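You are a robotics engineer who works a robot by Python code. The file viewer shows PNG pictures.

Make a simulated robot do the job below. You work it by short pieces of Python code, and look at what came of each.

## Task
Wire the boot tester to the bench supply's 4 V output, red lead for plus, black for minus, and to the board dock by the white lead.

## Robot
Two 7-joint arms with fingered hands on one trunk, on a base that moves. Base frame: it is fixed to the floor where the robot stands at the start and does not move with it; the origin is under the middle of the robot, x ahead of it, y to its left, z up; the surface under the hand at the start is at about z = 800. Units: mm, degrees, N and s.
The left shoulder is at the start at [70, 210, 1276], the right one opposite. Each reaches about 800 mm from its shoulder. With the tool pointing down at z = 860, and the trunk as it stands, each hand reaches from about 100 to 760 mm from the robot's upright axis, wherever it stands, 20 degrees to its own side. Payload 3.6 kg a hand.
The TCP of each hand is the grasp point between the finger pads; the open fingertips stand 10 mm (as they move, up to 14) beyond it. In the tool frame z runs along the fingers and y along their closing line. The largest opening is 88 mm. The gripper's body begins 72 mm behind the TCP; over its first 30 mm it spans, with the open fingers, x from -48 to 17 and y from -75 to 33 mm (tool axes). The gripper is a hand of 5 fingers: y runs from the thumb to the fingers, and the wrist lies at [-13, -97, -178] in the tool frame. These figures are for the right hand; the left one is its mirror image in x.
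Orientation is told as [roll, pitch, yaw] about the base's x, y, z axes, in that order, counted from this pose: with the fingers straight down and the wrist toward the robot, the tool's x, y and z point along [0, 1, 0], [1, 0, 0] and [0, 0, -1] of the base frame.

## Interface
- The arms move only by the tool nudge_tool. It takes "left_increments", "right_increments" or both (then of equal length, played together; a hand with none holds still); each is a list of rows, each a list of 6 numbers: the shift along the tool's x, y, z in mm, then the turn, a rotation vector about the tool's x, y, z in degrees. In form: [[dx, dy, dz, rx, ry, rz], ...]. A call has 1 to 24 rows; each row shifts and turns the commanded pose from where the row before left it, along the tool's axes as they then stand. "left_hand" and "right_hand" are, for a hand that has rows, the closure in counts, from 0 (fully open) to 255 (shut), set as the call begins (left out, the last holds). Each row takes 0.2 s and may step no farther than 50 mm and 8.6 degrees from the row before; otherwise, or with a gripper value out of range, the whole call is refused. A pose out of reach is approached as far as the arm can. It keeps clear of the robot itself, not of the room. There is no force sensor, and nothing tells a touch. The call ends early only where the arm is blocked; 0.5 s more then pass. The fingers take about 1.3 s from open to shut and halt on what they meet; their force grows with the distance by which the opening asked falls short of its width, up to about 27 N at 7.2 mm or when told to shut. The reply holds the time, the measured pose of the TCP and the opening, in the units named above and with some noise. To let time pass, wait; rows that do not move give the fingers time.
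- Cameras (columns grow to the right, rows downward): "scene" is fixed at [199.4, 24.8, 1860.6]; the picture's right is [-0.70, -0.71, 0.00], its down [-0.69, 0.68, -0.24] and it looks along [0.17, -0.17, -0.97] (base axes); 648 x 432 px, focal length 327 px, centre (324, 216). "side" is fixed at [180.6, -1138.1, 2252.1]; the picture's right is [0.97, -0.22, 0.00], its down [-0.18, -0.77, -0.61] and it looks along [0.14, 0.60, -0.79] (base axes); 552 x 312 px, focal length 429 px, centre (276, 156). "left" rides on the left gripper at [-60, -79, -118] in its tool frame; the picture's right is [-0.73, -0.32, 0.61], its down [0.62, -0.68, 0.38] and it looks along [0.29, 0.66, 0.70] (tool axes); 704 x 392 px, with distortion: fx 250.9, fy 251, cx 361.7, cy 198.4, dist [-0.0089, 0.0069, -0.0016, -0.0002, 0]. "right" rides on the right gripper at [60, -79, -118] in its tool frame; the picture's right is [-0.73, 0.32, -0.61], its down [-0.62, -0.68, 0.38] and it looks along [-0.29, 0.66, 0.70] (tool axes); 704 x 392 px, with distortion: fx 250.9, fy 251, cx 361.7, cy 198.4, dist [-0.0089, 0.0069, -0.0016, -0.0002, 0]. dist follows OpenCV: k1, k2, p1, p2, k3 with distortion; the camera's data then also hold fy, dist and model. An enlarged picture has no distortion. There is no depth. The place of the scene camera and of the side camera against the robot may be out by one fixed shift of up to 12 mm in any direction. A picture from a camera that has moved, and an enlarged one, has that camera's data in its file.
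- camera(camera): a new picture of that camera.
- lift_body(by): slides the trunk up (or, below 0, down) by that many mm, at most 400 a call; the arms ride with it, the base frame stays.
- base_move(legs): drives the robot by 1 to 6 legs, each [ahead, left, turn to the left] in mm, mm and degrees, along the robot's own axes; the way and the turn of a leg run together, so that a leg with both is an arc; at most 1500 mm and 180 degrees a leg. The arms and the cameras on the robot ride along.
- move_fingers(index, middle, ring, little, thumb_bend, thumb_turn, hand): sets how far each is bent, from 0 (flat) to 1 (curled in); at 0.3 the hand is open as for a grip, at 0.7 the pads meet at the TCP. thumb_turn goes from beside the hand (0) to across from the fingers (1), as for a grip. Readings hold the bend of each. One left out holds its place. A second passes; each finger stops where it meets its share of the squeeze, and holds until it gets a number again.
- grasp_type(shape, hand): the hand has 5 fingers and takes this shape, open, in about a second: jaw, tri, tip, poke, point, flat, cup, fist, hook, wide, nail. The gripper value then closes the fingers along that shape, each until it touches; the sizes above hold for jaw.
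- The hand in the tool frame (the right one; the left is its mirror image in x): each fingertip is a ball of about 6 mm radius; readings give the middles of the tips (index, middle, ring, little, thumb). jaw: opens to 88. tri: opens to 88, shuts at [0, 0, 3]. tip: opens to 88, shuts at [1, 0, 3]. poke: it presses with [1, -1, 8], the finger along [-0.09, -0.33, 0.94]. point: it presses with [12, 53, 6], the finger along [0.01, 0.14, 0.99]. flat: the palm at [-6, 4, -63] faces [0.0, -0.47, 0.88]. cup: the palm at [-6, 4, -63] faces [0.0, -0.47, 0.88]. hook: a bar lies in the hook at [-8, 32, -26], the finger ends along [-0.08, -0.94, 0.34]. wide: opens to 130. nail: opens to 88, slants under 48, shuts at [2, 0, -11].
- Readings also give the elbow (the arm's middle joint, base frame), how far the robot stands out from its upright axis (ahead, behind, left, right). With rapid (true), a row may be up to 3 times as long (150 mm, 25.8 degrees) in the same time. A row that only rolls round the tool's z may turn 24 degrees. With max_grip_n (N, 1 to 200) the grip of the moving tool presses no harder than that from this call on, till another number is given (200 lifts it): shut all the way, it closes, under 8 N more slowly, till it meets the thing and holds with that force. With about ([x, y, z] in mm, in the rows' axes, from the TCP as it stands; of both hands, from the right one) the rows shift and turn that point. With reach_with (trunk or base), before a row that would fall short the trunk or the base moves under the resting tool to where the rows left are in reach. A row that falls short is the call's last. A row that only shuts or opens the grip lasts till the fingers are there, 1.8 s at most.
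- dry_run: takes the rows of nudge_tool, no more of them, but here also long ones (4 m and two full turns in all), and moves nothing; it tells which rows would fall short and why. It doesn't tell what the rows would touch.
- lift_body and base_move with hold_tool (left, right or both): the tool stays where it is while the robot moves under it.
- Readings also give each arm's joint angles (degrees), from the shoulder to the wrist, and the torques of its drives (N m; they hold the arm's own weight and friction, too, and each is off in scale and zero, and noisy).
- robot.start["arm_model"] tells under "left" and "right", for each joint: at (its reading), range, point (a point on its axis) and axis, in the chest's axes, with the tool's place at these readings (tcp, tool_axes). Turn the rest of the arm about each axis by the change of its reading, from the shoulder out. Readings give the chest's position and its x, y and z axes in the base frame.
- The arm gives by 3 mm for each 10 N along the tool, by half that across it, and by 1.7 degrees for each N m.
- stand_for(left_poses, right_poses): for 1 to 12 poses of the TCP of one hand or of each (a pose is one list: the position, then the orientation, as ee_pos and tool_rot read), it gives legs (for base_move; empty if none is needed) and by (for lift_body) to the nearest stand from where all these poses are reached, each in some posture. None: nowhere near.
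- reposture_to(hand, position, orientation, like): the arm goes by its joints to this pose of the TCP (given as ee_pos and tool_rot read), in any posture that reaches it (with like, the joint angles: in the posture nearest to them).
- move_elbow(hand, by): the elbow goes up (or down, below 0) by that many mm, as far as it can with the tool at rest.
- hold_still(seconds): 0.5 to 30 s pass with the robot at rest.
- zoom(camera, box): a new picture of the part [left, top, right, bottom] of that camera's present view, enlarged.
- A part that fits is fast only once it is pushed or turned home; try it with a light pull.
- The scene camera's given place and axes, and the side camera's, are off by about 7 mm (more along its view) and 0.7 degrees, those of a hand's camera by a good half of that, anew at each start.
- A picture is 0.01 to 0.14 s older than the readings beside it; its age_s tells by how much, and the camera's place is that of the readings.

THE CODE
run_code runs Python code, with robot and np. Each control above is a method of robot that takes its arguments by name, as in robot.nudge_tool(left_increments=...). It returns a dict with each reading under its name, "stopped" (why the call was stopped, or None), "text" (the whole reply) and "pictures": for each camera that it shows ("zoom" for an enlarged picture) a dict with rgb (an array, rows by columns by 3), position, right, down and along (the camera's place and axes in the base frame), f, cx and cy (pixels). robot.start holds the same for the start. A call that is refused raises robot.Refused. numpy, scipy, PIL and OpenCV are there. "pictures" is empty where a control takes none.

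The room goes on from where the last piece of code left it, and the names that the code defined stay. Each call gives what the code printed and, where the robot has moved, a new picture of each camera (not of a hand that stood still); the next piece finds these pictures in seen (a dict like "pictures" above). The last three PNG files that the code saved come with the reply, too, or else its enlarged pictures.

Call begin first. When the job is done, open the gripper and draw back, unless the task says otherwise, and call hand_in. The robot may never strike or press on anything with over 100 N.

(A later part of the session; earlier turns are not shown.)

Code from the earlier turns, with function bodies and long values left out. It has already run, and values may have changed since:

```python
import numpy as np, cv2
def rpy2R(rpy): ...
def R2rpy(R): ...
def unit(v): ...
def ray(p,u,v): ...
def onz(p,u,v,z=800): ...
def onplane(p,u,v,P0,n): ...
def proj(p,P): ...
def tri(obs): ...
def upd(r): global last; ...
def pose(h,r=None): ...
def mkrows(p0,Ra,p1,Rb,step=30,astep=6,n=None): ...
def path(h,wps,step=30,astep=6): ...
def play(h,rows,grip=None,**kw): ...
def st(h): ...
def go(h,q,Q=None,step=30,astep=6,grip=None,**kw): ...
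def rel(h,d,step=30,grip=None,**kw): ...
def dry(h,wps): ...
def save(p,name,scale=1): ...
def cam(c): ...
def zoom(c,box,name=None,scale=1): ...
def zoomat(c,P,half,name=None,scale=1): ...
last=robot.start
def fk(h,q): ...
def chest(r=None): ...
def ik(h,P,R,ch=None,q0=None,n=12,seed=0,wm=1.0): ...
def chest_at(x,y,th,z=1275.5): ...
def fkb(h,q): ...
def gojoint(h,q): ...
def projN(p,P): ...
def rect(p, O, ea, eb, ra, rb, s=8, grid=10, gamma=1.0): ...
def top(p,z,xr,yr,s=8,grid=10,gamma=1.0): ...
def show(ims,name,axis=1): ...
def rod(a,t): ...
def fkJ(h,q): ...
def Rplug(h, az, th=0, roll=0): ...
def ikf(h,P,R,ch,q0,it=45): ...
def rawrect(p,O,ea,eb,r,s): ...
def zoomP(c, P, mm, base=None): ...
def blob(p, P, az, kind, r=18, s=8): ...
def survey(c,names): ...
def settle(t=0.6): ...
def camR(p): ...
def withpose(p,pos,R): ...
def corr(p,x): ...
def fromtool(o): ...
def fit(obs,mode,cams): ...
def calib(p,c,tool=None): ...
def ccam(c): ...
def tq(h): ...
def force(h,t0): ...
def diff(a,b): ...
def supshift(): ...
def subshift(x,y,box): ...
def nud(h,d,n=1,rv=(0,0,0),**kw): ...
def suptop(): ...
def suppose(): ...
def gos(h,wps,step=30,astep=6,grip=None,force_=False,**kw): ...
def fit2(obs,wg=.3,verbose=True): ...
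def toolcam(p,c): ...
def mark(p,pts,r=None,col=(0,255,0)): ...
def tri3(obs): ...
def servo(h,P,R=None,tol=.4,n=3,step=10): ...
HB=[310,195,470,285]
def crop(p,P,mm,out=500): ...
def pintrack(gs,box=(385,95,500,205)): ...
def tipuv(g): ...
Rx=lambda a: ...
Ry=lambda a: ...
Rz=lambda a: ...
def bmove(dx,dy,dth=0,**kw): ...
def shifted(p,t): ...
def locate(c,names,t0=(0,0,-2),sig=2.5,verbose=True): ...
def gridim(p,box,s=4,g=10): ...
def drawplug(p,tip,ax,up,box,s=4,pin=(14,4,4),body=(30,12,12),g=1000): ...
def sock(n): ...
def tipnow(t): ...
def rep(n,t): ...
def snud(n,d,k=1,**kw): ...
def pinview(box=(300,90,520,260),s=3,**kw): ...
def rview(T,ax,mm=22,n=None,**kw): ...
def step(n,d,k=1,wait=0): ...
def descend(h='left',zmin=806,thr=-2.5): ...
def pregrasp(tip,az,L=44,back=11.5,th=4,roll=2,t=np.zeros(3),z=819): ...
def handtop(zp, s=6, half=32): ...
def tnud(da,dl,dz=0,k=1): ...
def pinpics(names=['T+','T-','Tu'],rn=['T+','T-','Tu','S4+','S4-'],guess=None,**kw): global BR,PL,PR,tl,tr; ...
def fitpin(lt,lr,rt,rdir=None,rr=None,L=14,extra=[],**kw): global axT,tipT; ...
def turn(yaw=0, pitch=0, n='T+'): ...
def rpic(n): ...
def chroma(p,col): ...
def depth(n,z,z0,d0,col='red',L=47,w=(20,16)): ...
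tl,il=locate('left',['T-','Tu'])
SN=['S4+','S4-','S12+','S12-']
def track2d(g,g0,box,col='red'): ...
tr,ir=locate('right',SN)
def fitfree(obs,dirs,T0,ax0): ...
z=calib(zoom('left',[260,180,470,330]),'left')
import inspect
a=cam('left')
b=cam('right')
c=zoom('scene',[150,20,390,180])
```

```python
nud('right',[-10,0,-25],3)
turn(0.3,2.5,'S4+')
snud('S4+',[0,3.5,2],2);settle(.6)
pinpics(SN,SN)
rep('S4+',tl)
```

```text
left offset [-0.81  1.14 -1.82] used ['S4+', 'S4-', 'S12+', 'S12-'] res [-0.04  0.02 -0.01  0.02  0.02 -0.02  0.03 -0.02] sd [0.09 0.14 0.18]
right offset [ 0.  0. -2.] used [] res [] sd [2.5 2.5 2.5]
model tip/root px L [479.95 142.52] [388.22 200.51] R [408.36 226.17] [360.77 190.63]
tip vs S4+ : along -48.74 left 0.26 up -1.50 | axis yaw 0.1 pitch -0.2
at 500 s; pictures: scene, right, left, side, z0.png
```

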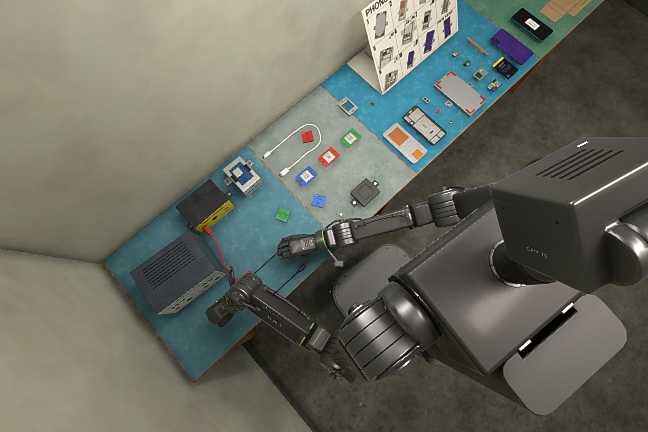

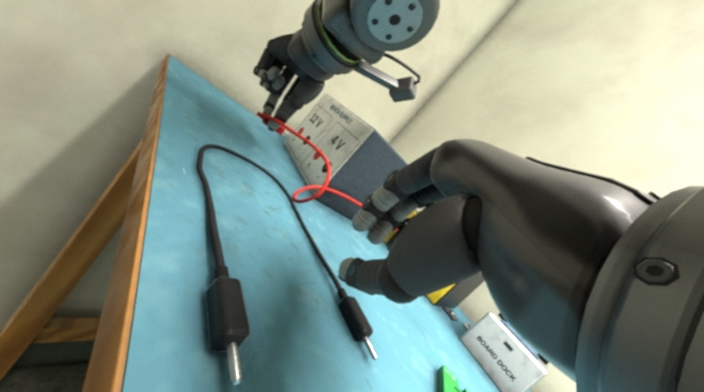

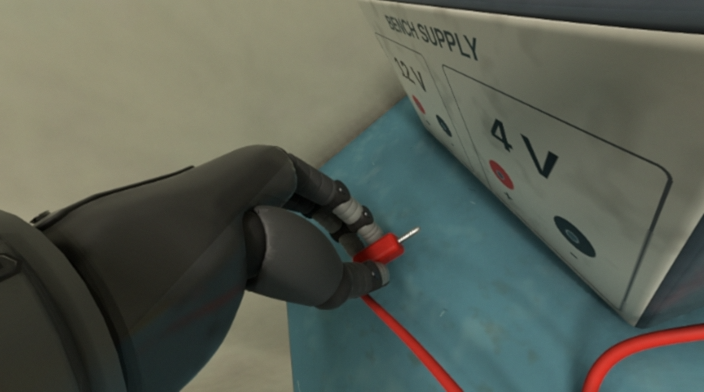

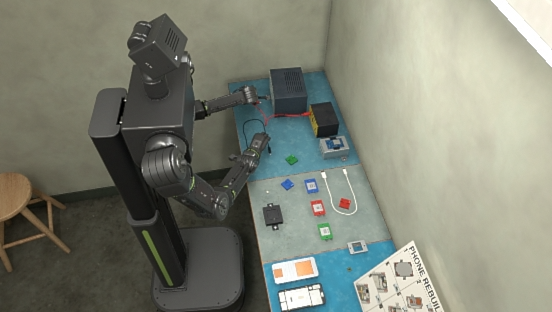

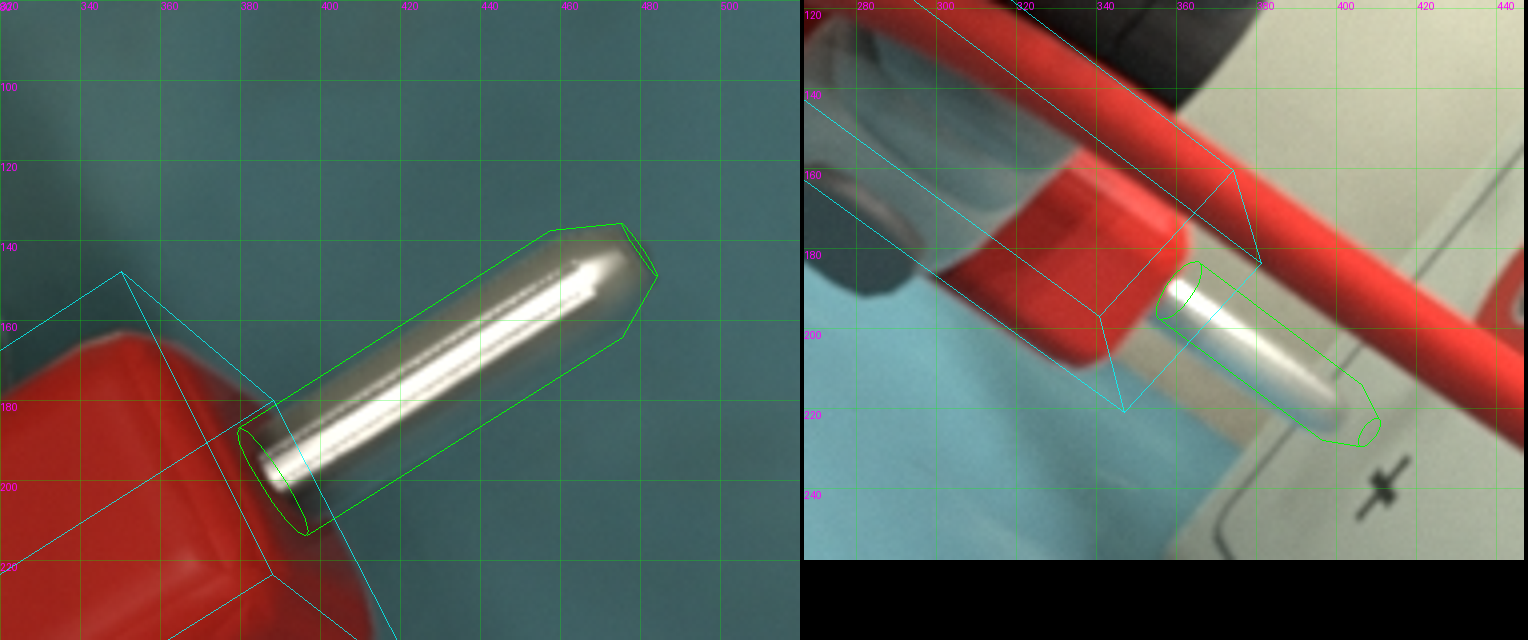

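```python
P,R=pose('right')
gos('right',[(P+[10,0,100],[0.4,-32,58])],step=15,astep=4);settle(.6)
pinpics(SN,SN)
rep('S4+',tl)
```

```text
right pos [385.5, 11.2, 953.6] rot [0.1, -32.1, 58.1] gap 18.2 q [23.9, -0.7, -73.9, 86.8, 5.8, -26.1, 18.2] elb [173.4, -409.6, 1058.1] t 501.9
left offset [-0.87  1.11 -1.85] used ['S4+', 'S4-', 'S12+', 'S12-'] res [-0.04  0.03 -0.01  0.02  0.04 -0.04  0.02 -0.01] sd [0.09 0.14 0.18]
right offset [-0.51 -0.42  0.9 ] used ['S4+', 'S4-', 'S12+', 'S12-'] res [-0.05  0.01  0.04  0.01 -0.01 -0.07  0.03  0.04] sd [0.46 0.72 0.36]
model tip/root px L [479.95 142.52] [388.22 200.51] R [404.96 222.5 ] [351.09 195.36]
tip vs S4+ : along -48.69 left 0.24 up -1.54 | axis yaw 0.1 pitch -0.2
at 503 s; pictures: scene, right, side, z0.png
```

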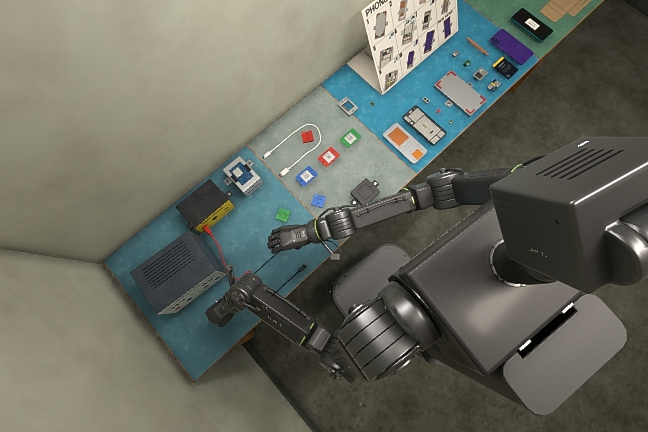

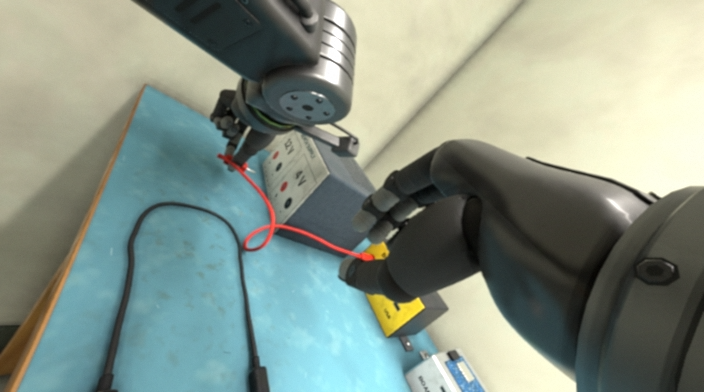

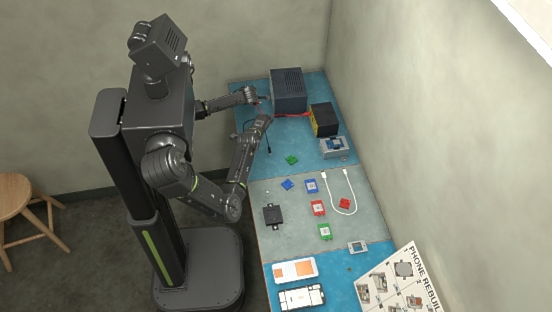

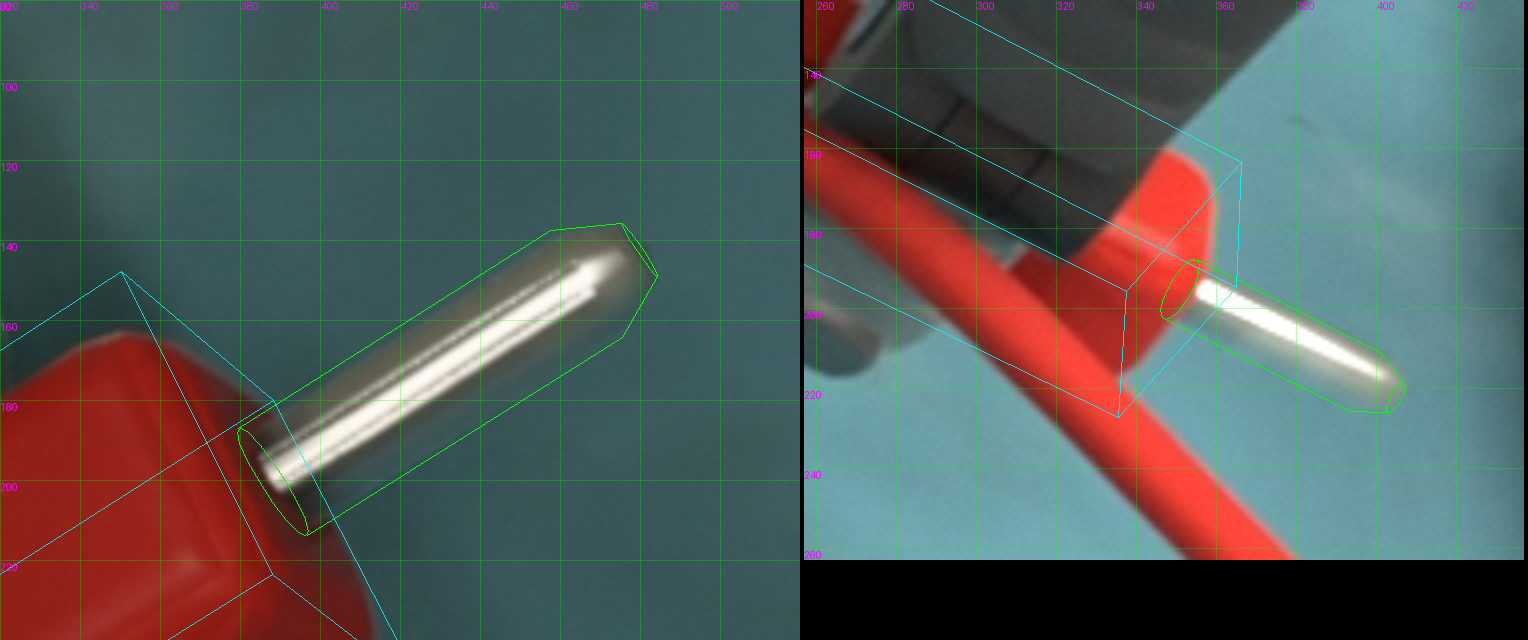

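```python
fitpin(np.array([479.7,143.]),np.array([388.8,199.8]),np.array([405.3,223.]),rr=np.array([351.3,196.]))
d=rep('S4+',tl)
snud('S4+',[8,-d[1],-d[2]],2);settle(.6)
tl,_=locate('left',SN);d=rep('S4+',tl)
snud('S4+',[-d[0]-10,-d[1],-d[2]],6);settle(.8)
rep('S4+',tl)
def both(n,s=3):
    S,a=sock(n);T,ax=tipnow(tl);up=-pose('left')[1][:,2]
    zl=shifted(calib(zoom('left',HB),'left'),tl);zr=rpic(n)
    u,v=proj(zr,S-a*12).astype(int)
    im1=drawplug(zl,T,ax,up,(330,0,650,260),2,g=20);im2=drawplug(zr,T,ax,up,(u-100,v-65,u+100,v+65),4,g=20)
    print('socket px L',proj(zl,S),'R',proj(zr,S),'tip L',proj(zl,T),'R',proj(zr,T))
    show([im1,im2],'z0');return zl,zr
zl,zr=both('S4+')
```

```text
tipT [-32.76  -1.19   5.77] axT [-99.48  -2.78   9.84] res [ 0.55 -0.12 -0.09  0.23  0.05 -0.41 -0.4  -0.35]
tip vs S4+ : along -48.66 left 0.09 up -1.45 | axis yaw -1.0 pitch 0.8
left offset [ 0.14  1.47 -2.34] used ['S4+', 'S4-', 'S12+', 'S12-'] res [-0.02  0.04 -0.02  0.    0.01 -0.04  0.04 -0.01] sd [0.09 0.14 0.18]
tip vs S4+ : along -40.55 left 0.47 up 0.16 | axis yaw -1.0 pitch 0.8
tip vs S4+ : along -9.22 left 0.84 up 1.06 | axis yaw -1.0 pitch 0.8
socket px L [549.22 111.97] R [414.47 225.39] tip L [480.34 142.86] R [386.82 205.75]
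at 506 s; pictures: scene, left, side, z0.png
```

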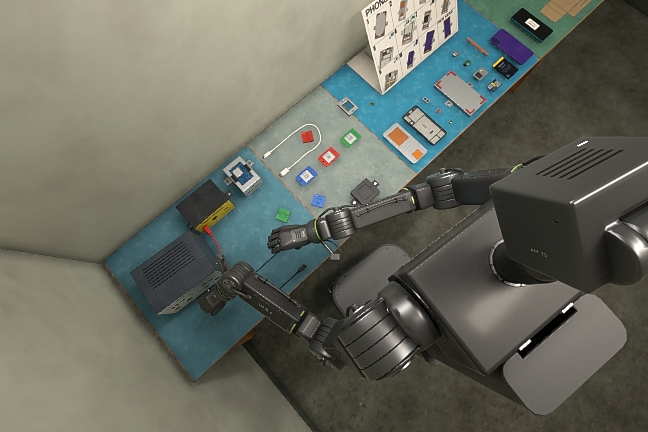

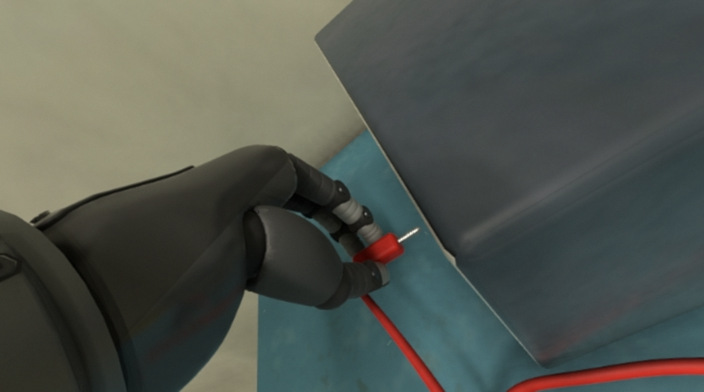

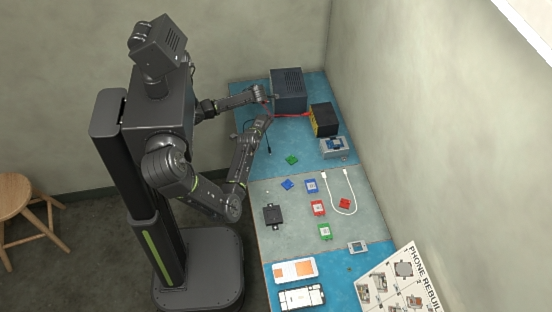

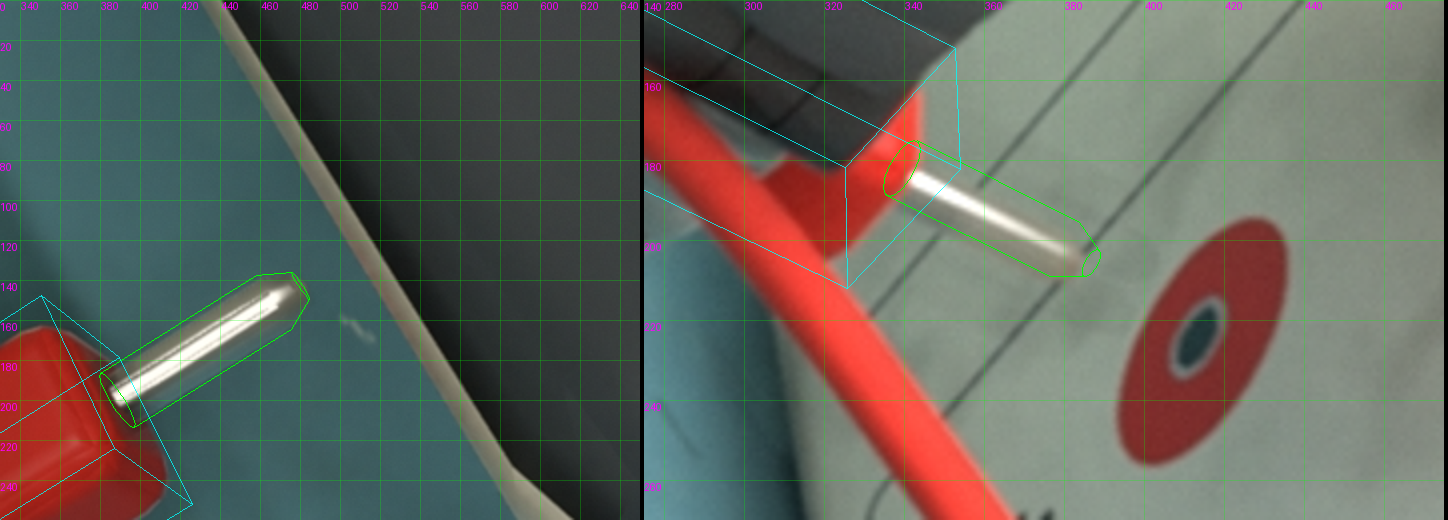

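```python
snud('S4+',[7,-.6,-.9],3);settle(.8)
rep('S4+',tl)
zl,zr=both('S4+')
S,a=sock('S4+');u,v=proj(zr,S).astype(int)
show([gridim(zr['rgb'],(u-60,v-40,u+30,v+35),10,10)] if False else [cv2.resize(zr['rgb'][v-45:v+35,u-70:u+30],None,fx=10,fy=10,interpolation=cv2.INTER_CUBIC)],'z1');print(u-70,v-45)
```

```text
tip vs S4+ : along -2.40 left -0.07 up -0.04 | axis yaw -1.0 pitch 0.8
socket px L [496.06 132.1 ] R [414.47 225.39] tip L [480.34 142.86] R [406.8  221.82]
344 180
at 508 s; pictures: scene, left, side, z0.png, z1.png
```

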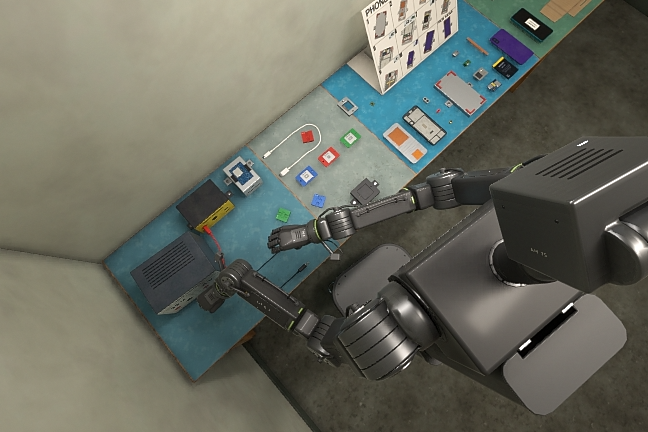

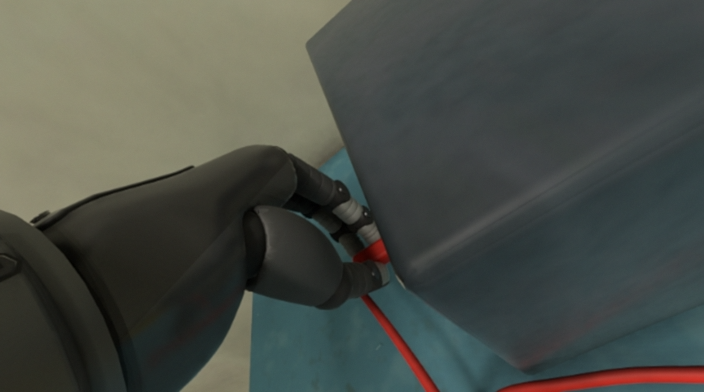

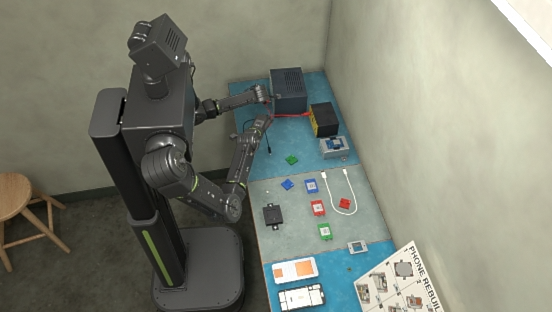

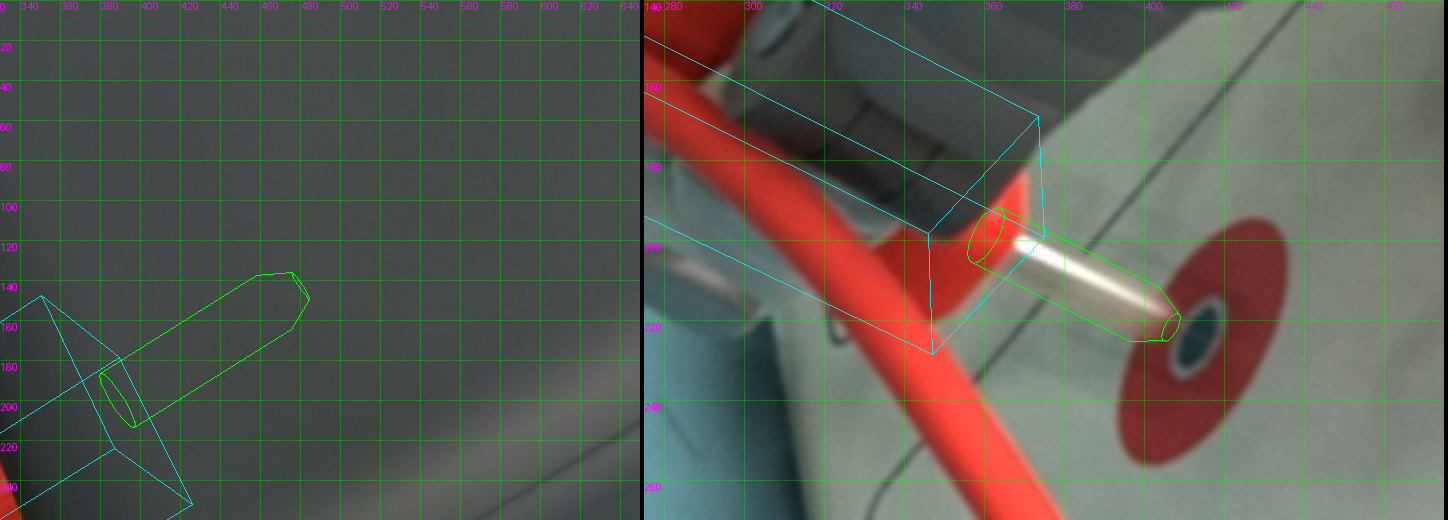

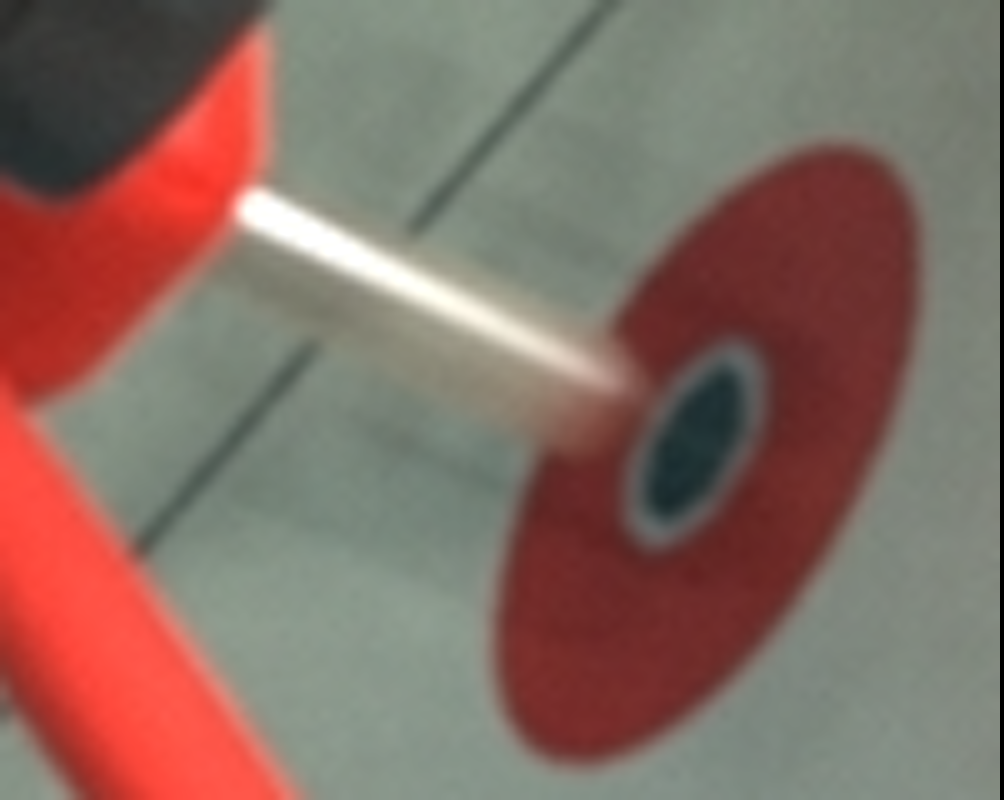

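```python
t0=tq('left');z0=rpic('S4+');d0=-2.4
for i in range(4):
    f=step('S4+',[1.4,0,0],1,.4);z=rpic('S4+');print('  depth',depth('S4+',z,z0,d0,L=17,w=(16,14)))
u,v=proj(z,S).astype(int)
show([cv2.resize(z['rgb'][v-60:v+45,u-100:u+30],None,fx=7,fy=7,interpolation=cv2.INTER_CUBIC)],'z1')
```

```text
Traceback (most recent call last):
  File "code121", line 3, in <module>
    f=step('S4+',[1.4,0,0],1,.4);z=rpic('S4+');print('  depth',depth('S4+',z,z0,d0,L=17,w=(16,14)))
  File "code75", line 5, in step
    if wait: settle(wait)
             ~~~~~~^^^^^^
  File "code24", line 2, in settle
    def settle(t=0.6): return upd(robot.hold_still(seconds=t))
                                  ~~~~~~~~~~~~~~~~^^^^^^^^^^^
Refused: 0.4 is not a number from 0.5 to 30
at 509 s; pictures: scene, side, 1197_zoom.png
```

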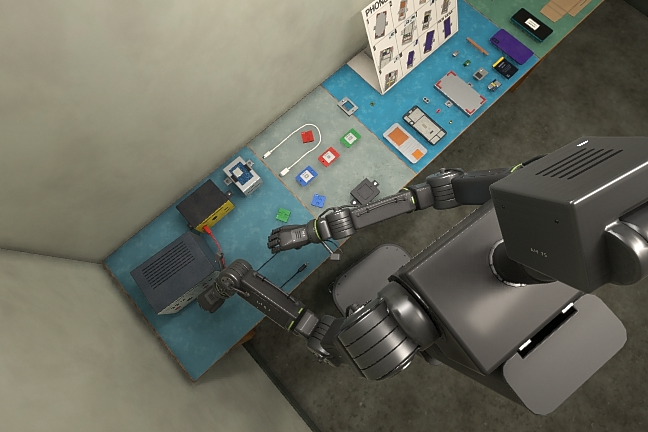

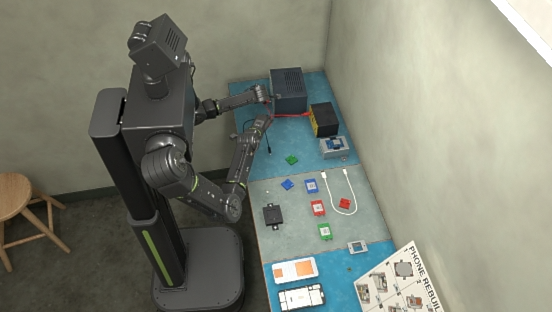

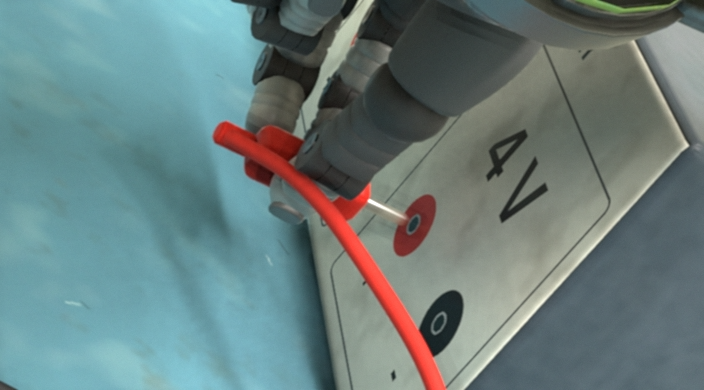

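```python
for i in range(3):
    f=step('S4+',[1.5,0,0],1,.5);z=rpic('S4+');print('  depth',depth('S4+',z,z0,d0,L=16,w=(10,12)))
u,v=proj(z,S).astype(int)
def rshow(z,n='S4+',name='z1'):
    S,a=sock(n);u,v=proj(z,S).astype(int)
    show([cv2.resize(z['rgb'][max(v-130,0):v+45,u-200:u+30],None,fx=5,fy=5,interpolation=cv2.INTER_CUBIC)],name)
rshow(z)
```

```text
[449.1 253.7 847. ] F [ 0.21 -0.14 -0.25] tips [ -7.    9.6   3.5   7.4  10.2   3.4   0.1 -10.9   3.2]
  depth (np.float64(0.7987947029027525), np.float64(-0.42167099315864714), np.float64(0.996938943862915))
[449.3 254.9 846.7] F [ 1.04 -0.2  -0.72] tips [ -7.    9.6   3.5   7.4  10.2   3.4   0.1 -10.9   3.2]
  depth (np.float64(2.0670711434678517), np.float64(-0.48098416189868487), np.float64(0.9972583651542664))
[450.7 253.7 846.5] F [ 2.31  0.41 -0.85] tips [ -7.    9.6   3.5   7.4  10.2   3.4   0.1 -10.9   3.2]
  depth (np.float64(3.31818454813475), np.float64(-0.31668624160705433), np.float64(0.9940569996833801))
at 512 s; pictures: scene, left, side, z1.png
```

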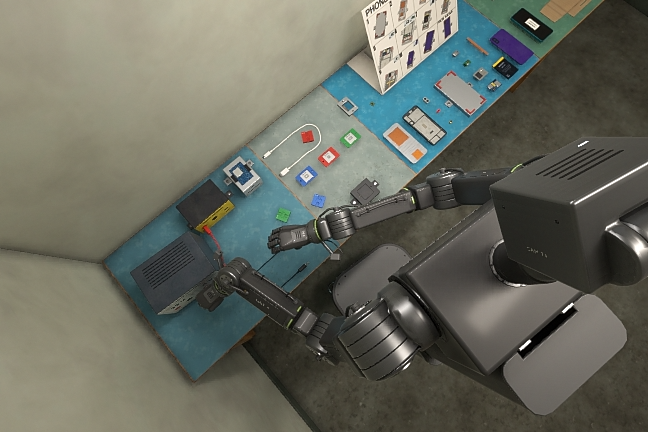

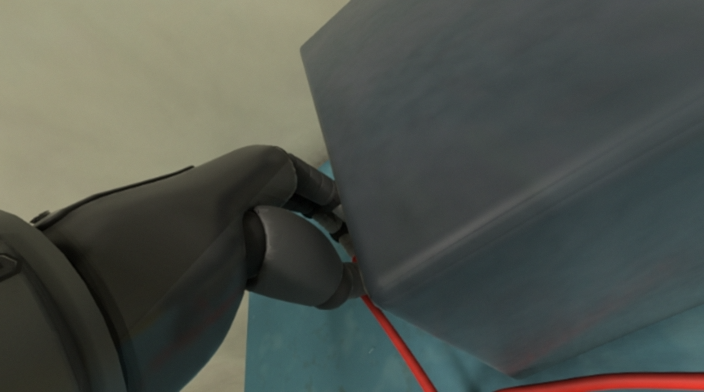

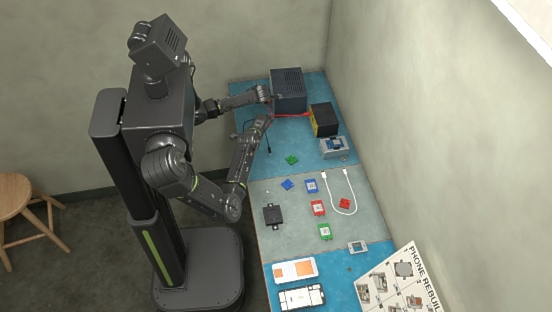

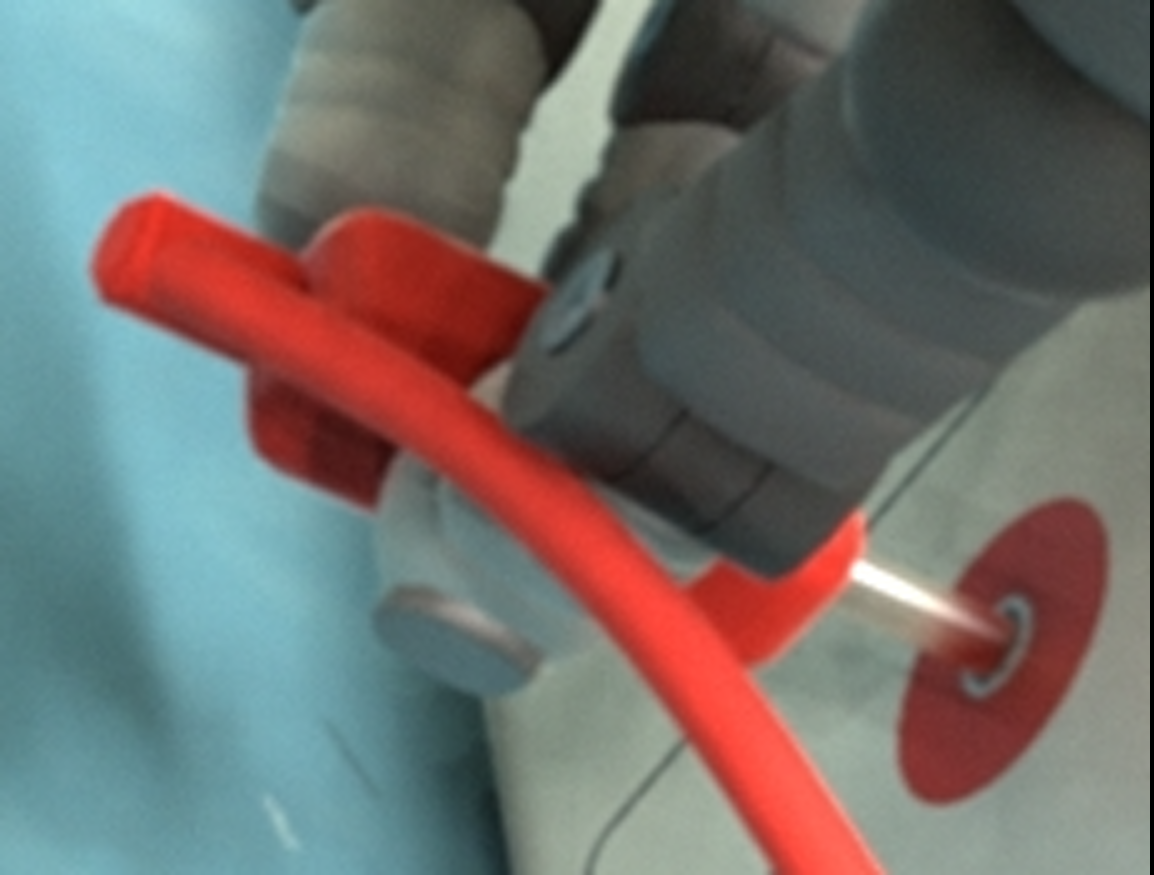

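```python
S,a=sock('S4+')
snud('S4+',[.3,0,0],2,grip=255,max_grip_n=14)
z=rpic('S4+');print('squeezed',force('left',t0),depth('S4+',z,z0,d0,L=16,w=(10,12)),np.array(last['left_fingertips'])[[0,1,4]].ravel())
for i in range(4):
    f=step('S4+',[2,0,0],1);z=rpic('S4+');print('  depth',depth('S4+',z,z0,d0,L=16,w=(10,12)),depth('S4+',z,z0,d0,L=50,w=(16,14)))
    if f>17: break
rshow(z)
```

```text
squeezed [ 1.37 -1.13 -0.29] (np.float64(3.2932932611436994), np.float64(0.22002192257083972), np.float64(0.9914873838424683)) [ -8.9   9.9   4.1   7.4  10.2   3.4  -0.2 -10.6   3.2]
[453.  254.8 846.6] F [ 4.84 -1.78 -0.71] tips [ -8.9   9.9   4.1   7.4  10.2   3.4   1.2 -10.1   3.6]
  depth (np.float64(4.510180130275808), np.float64(0.8160573511762833), np.float64(0.9925581216812134)) (np.float64(4.299607869289089), np.float64(0.34804718270173546), np.float64(0.9712643027305603))
[454.4 254.2 845. ] F [ 5.4   0.03 -2.62] tips [ -8.9   9.9   4.1   7.4  10.2   3.4   1.2 -10.1   3.6]
  depth (np.float64(6.513603855425341), np.float64(0.5950110030632634), np.float64(0.9985790252685547)) (np.float64(5.870297276062573), np.float64(-0.12233288581552558), np.float64(0.9781133532524109))
[456.3 254.  845.8] F [ 7.67 -0.46 -2.93] tips [ -8.9   9.9   4.1   7.4  10.2   3.4   1.2 -10.1   3.6]
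  depth (np.float64(6.9590929786327305), np.float64(0.7329235744446829), np.float64(0.993383526802063)) (np.float64(6.615072999720322), np.float64(0.024932000231947447), np.float64(0.9897010922431946))
[456.4 254.3 846.5] F [11.1  -0.04 -3.63] tips [ -8.9   9.9   4.1   7.4  10.2   3.4   1.2 -10.1   3.6]
  depth (np.float64(7.5691700004353315), np.float64(2.1028126943592897), np.float64(0.9979149699211121)) (np.float64(6.859817339521751), np.float64(1.621357060692437), np.float64(0.9849391579627991))
at 515 s; pictures: scene, left, side, z1.png
```

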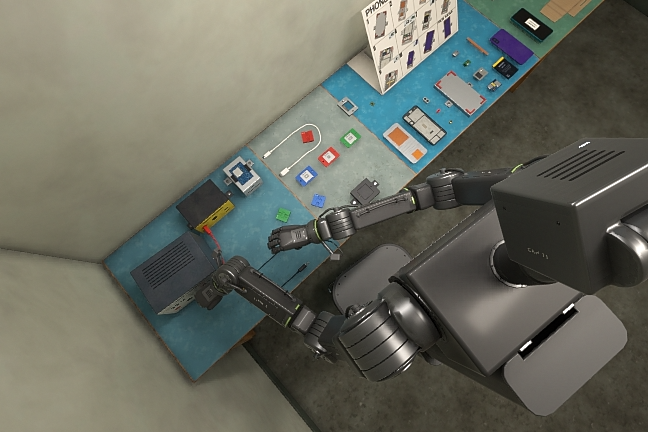

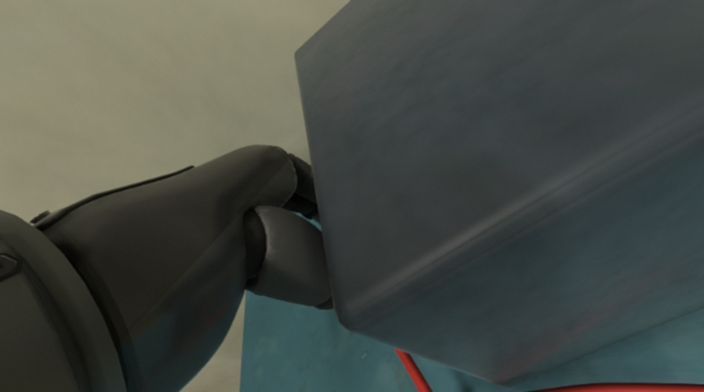

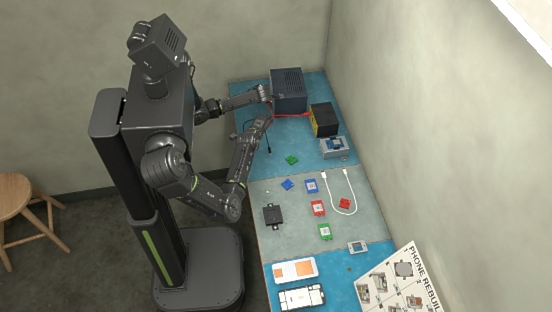

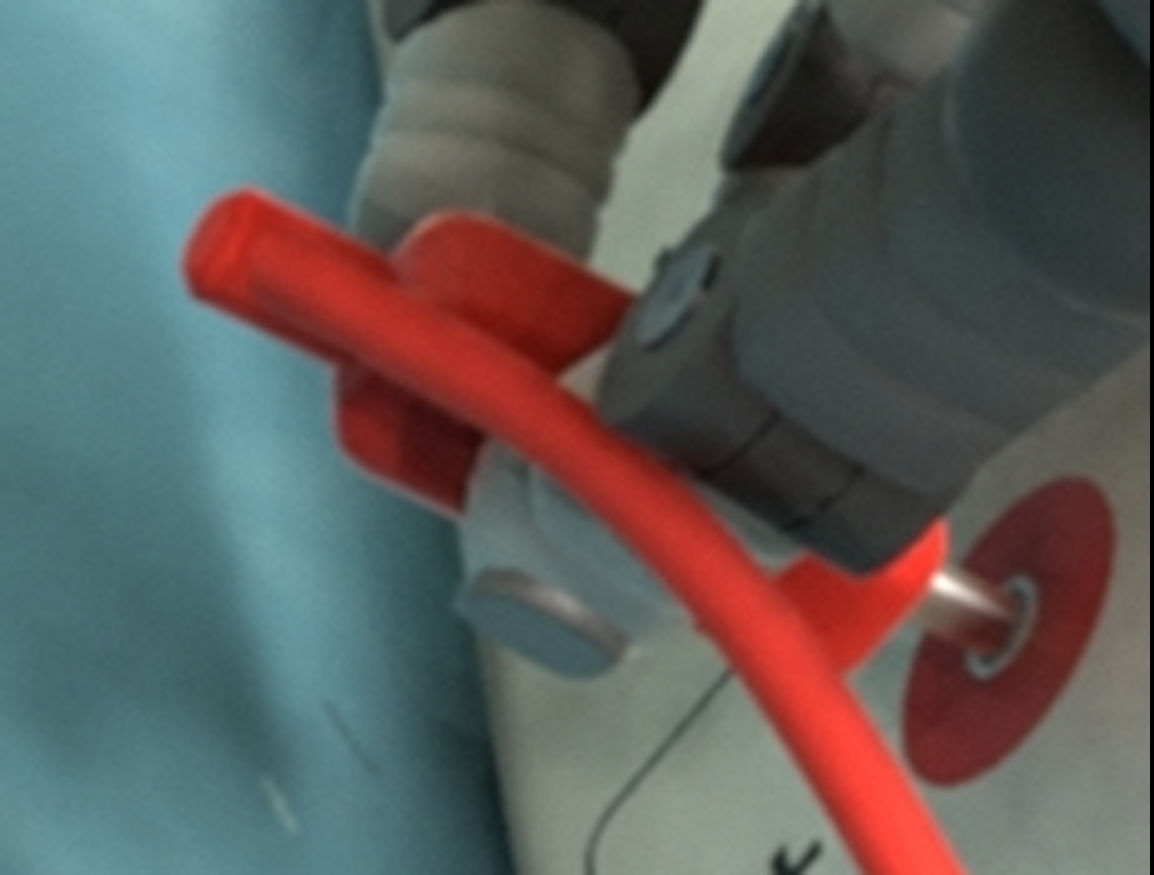

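```python
st('left');rep('S4+',tl)
def sockshift(n,z,z0):
    S,a=sock(n);u,v=proj(z0,S+[0,0,35]).astype(int)
    g=lambda p:p['rgb'].astype(np.float32).mean(2)
    return subshift(g(z),g(z0),(u-10,v-30,u+70,v+50))
print(sockshift('S4+',z,z0), proj(z,S)-proj(z0,S))
print(force('left',t0))
```

```text
left pos [456.4, 254.3, 846.5] rot [-6.6, -7.8, 85.1] gap 3.6 q [-1.2, 13.0, 19.8, 86.2, -30.2, -72.6, 81.9] elb [131.1, 68.9, 1040.0] t 515.3
tip vs S4+ : along 8.79 left 0.78 up -0.10 | axis yaw -0.8 pitch 0.7
Traceback (most recent call last):
  File "code124", line 6, in <module>
    print(sockshift('S4+',z,z0), proj(z,S)-proj(z0,S))
          ~~~~~~~~~^^^^^^^^^^^^
  File "code124", line 5, in sockshift
    return subshift(g(z),g(z0),(u-10,v-30,u+70,v+50))
  File "code31", line 3, in subshift
    x=cv2.cvtColor(x['rgb'],cv2.COLOR_RGB2GRAY).astype(np.float32);y=cv2.cvtColor(y['rgb'],cv2.COLOR_RGB2GRAY).astype(np.float32)
                   ~^^^^^^^
IndexError: only integers, slices (`:`), ellipsis (`...`), numpy.newaxis (`None`) and integer or boolean arrays are valid indices
at 515 s; pictures: none, as the robot has not moved
```

```python
def sockshift(n,z,z0):
    S,a=sock(n);u,v=proj(z0,S+[0,-15,35]).astype(int)
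    return subshift(z,z0,(u-10,v-40,u+80,v+40))
def depth2(n,z,z0,d0,col='red',L=47,w=(20,16)):
    S,a=sock(n);u,v=proj(z0,S+a*(d0-L)).astype(int);e=proj(z0,S+a*(d0-L+1))-proj(z0,S+a*(d0-L))
    s=subshift(chroma(z,col),chroma(z0,col),(u-w[0],v-w[1],u+w[0]//2,v+w[1]))
    s2=s[:2]-sockshift(n,z,z0)[:2];return np.round([d0+s2@e/(e@e),(s2[0]*e[1]-s2[1]*e[0])/(e@e),s[2]],2)
print(sockshift('S4+',z,z0),depth2('S4+',z,z0,d0,L=50,w=(16,14)))
for i in range(3):
    f=step('S4+',[1.7,0,.3],1);z=rpic('S4+');print('  depth',depth2('S4+',z,z0,d0,L=50,w=(16,14)),sockshift('S4+',z,z0))
    if f>17: break
rshow(z)
```

```text
[ 1.98 -3.89  0.96] [7.   0.64 0.98]
[457.3 254.5 847.4] F [12.35 -0.   -3.64] tips [-8.9  9.9  4.1  7.4 10.2  3.4  1.5 -8.7  2.6]
  depth [7.34 1.2  0.99] [ 1.97 -3.14  0.95]
[458.9 254.8 847.6] F [13.07 -1.82 -2.51] tips [-8.9  9.9  4.1  7.4 10.2  3.4  1.5 -8.7  2.6]
  depth [7.68 1.65 0.99] [ 2.01 -2.11  0.95]
[459.8 253.9 847. ] F [14.91 -0.71 -3.74] tips [-8.9  9.9  4.1  7.4 10.2  3.4  3.1 -9.3  3. ]
  depth [8.24 1.84 0.99] [ 2.28 -1.59  0.91]
at 517 s; pictures: scene, left, side, z1.png
```

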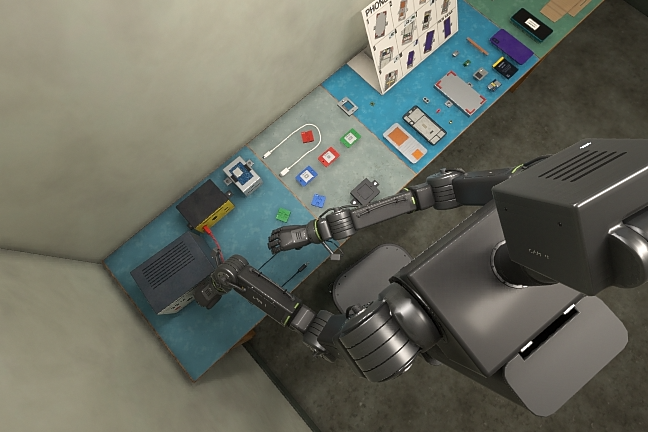

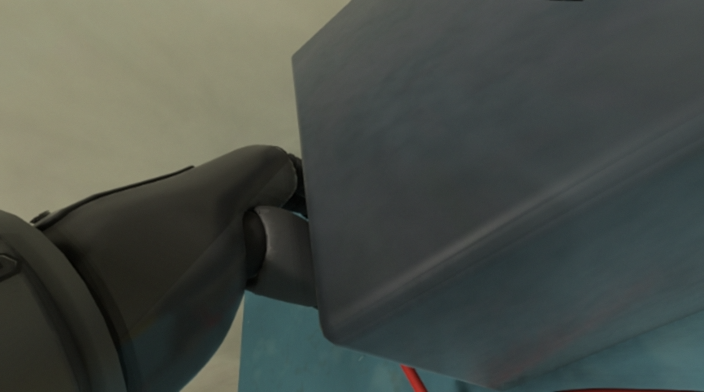

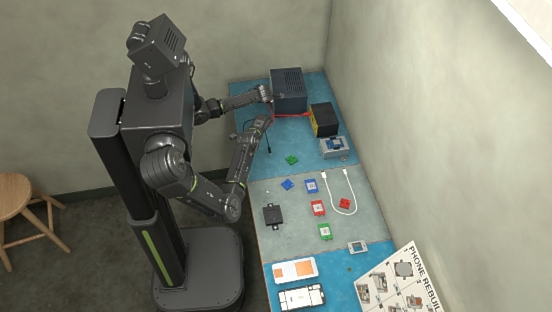

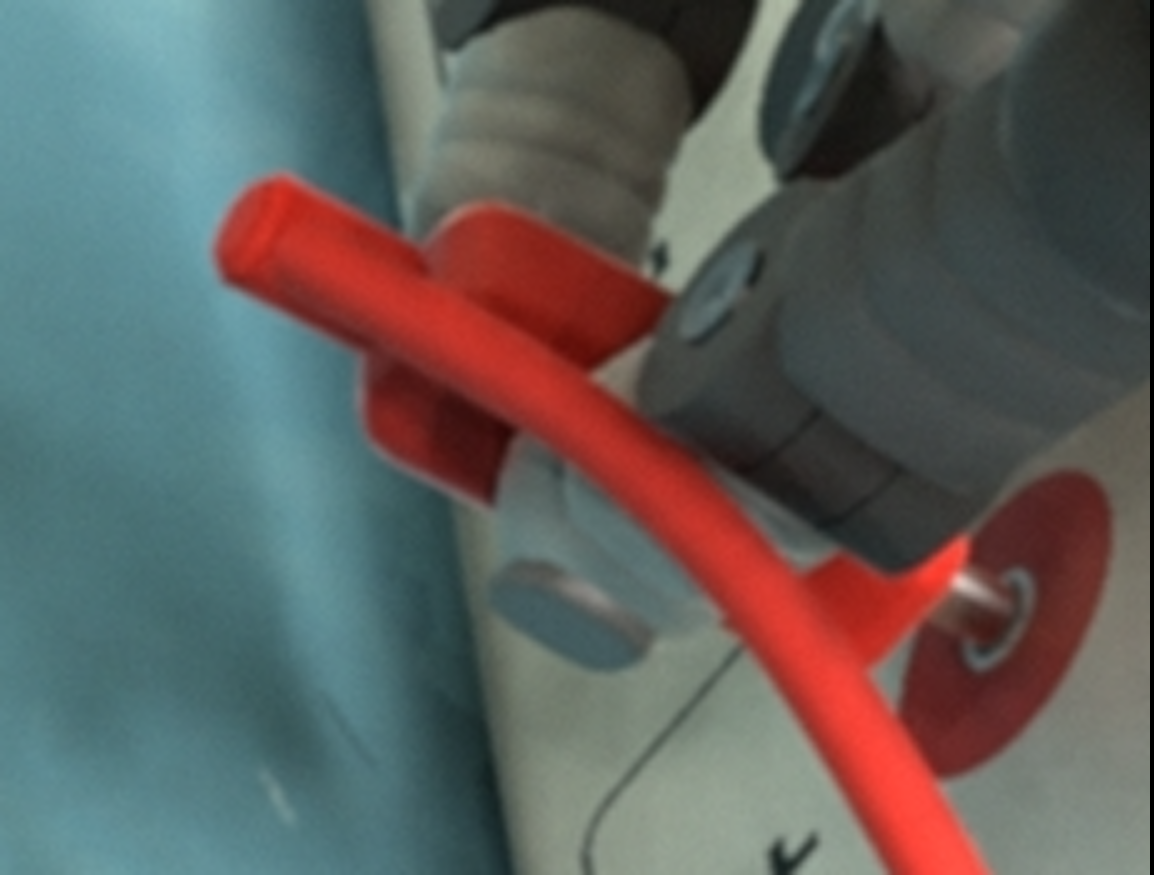

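```python
for dd in ([0,-1.0,-.8],[0,-.8,-.7]):
    f=step('S4+',dd,1,.5);z=rpic('S4+');print('  depth',depth2('S4+',z,z0,d0,L=50,w=(16,14)),sockshift('S4+',z,z0))
rshow(z)
```

```text
[460.  253.4 846.6] F [12.23 -2.73 -3.36] tips [-8.9  9.9  4.1  7.4 10.2  3.4  3.1 -9.3  3. ]
  depth [8.52 1.22 0.99] [ 2.13 -1.14  0.88]
[460.2 252.2 846. ] F [12.44 -4.12 -3.51] tips [-8.9  9.9  4.1  7.4 10.2  3.4  3.1 -9.3  3. ]
  depth [8.75 0.22 0.99] [ 2.98 -1.7   0.87]
at 519 s; pictures: scene, side, z1.png
```

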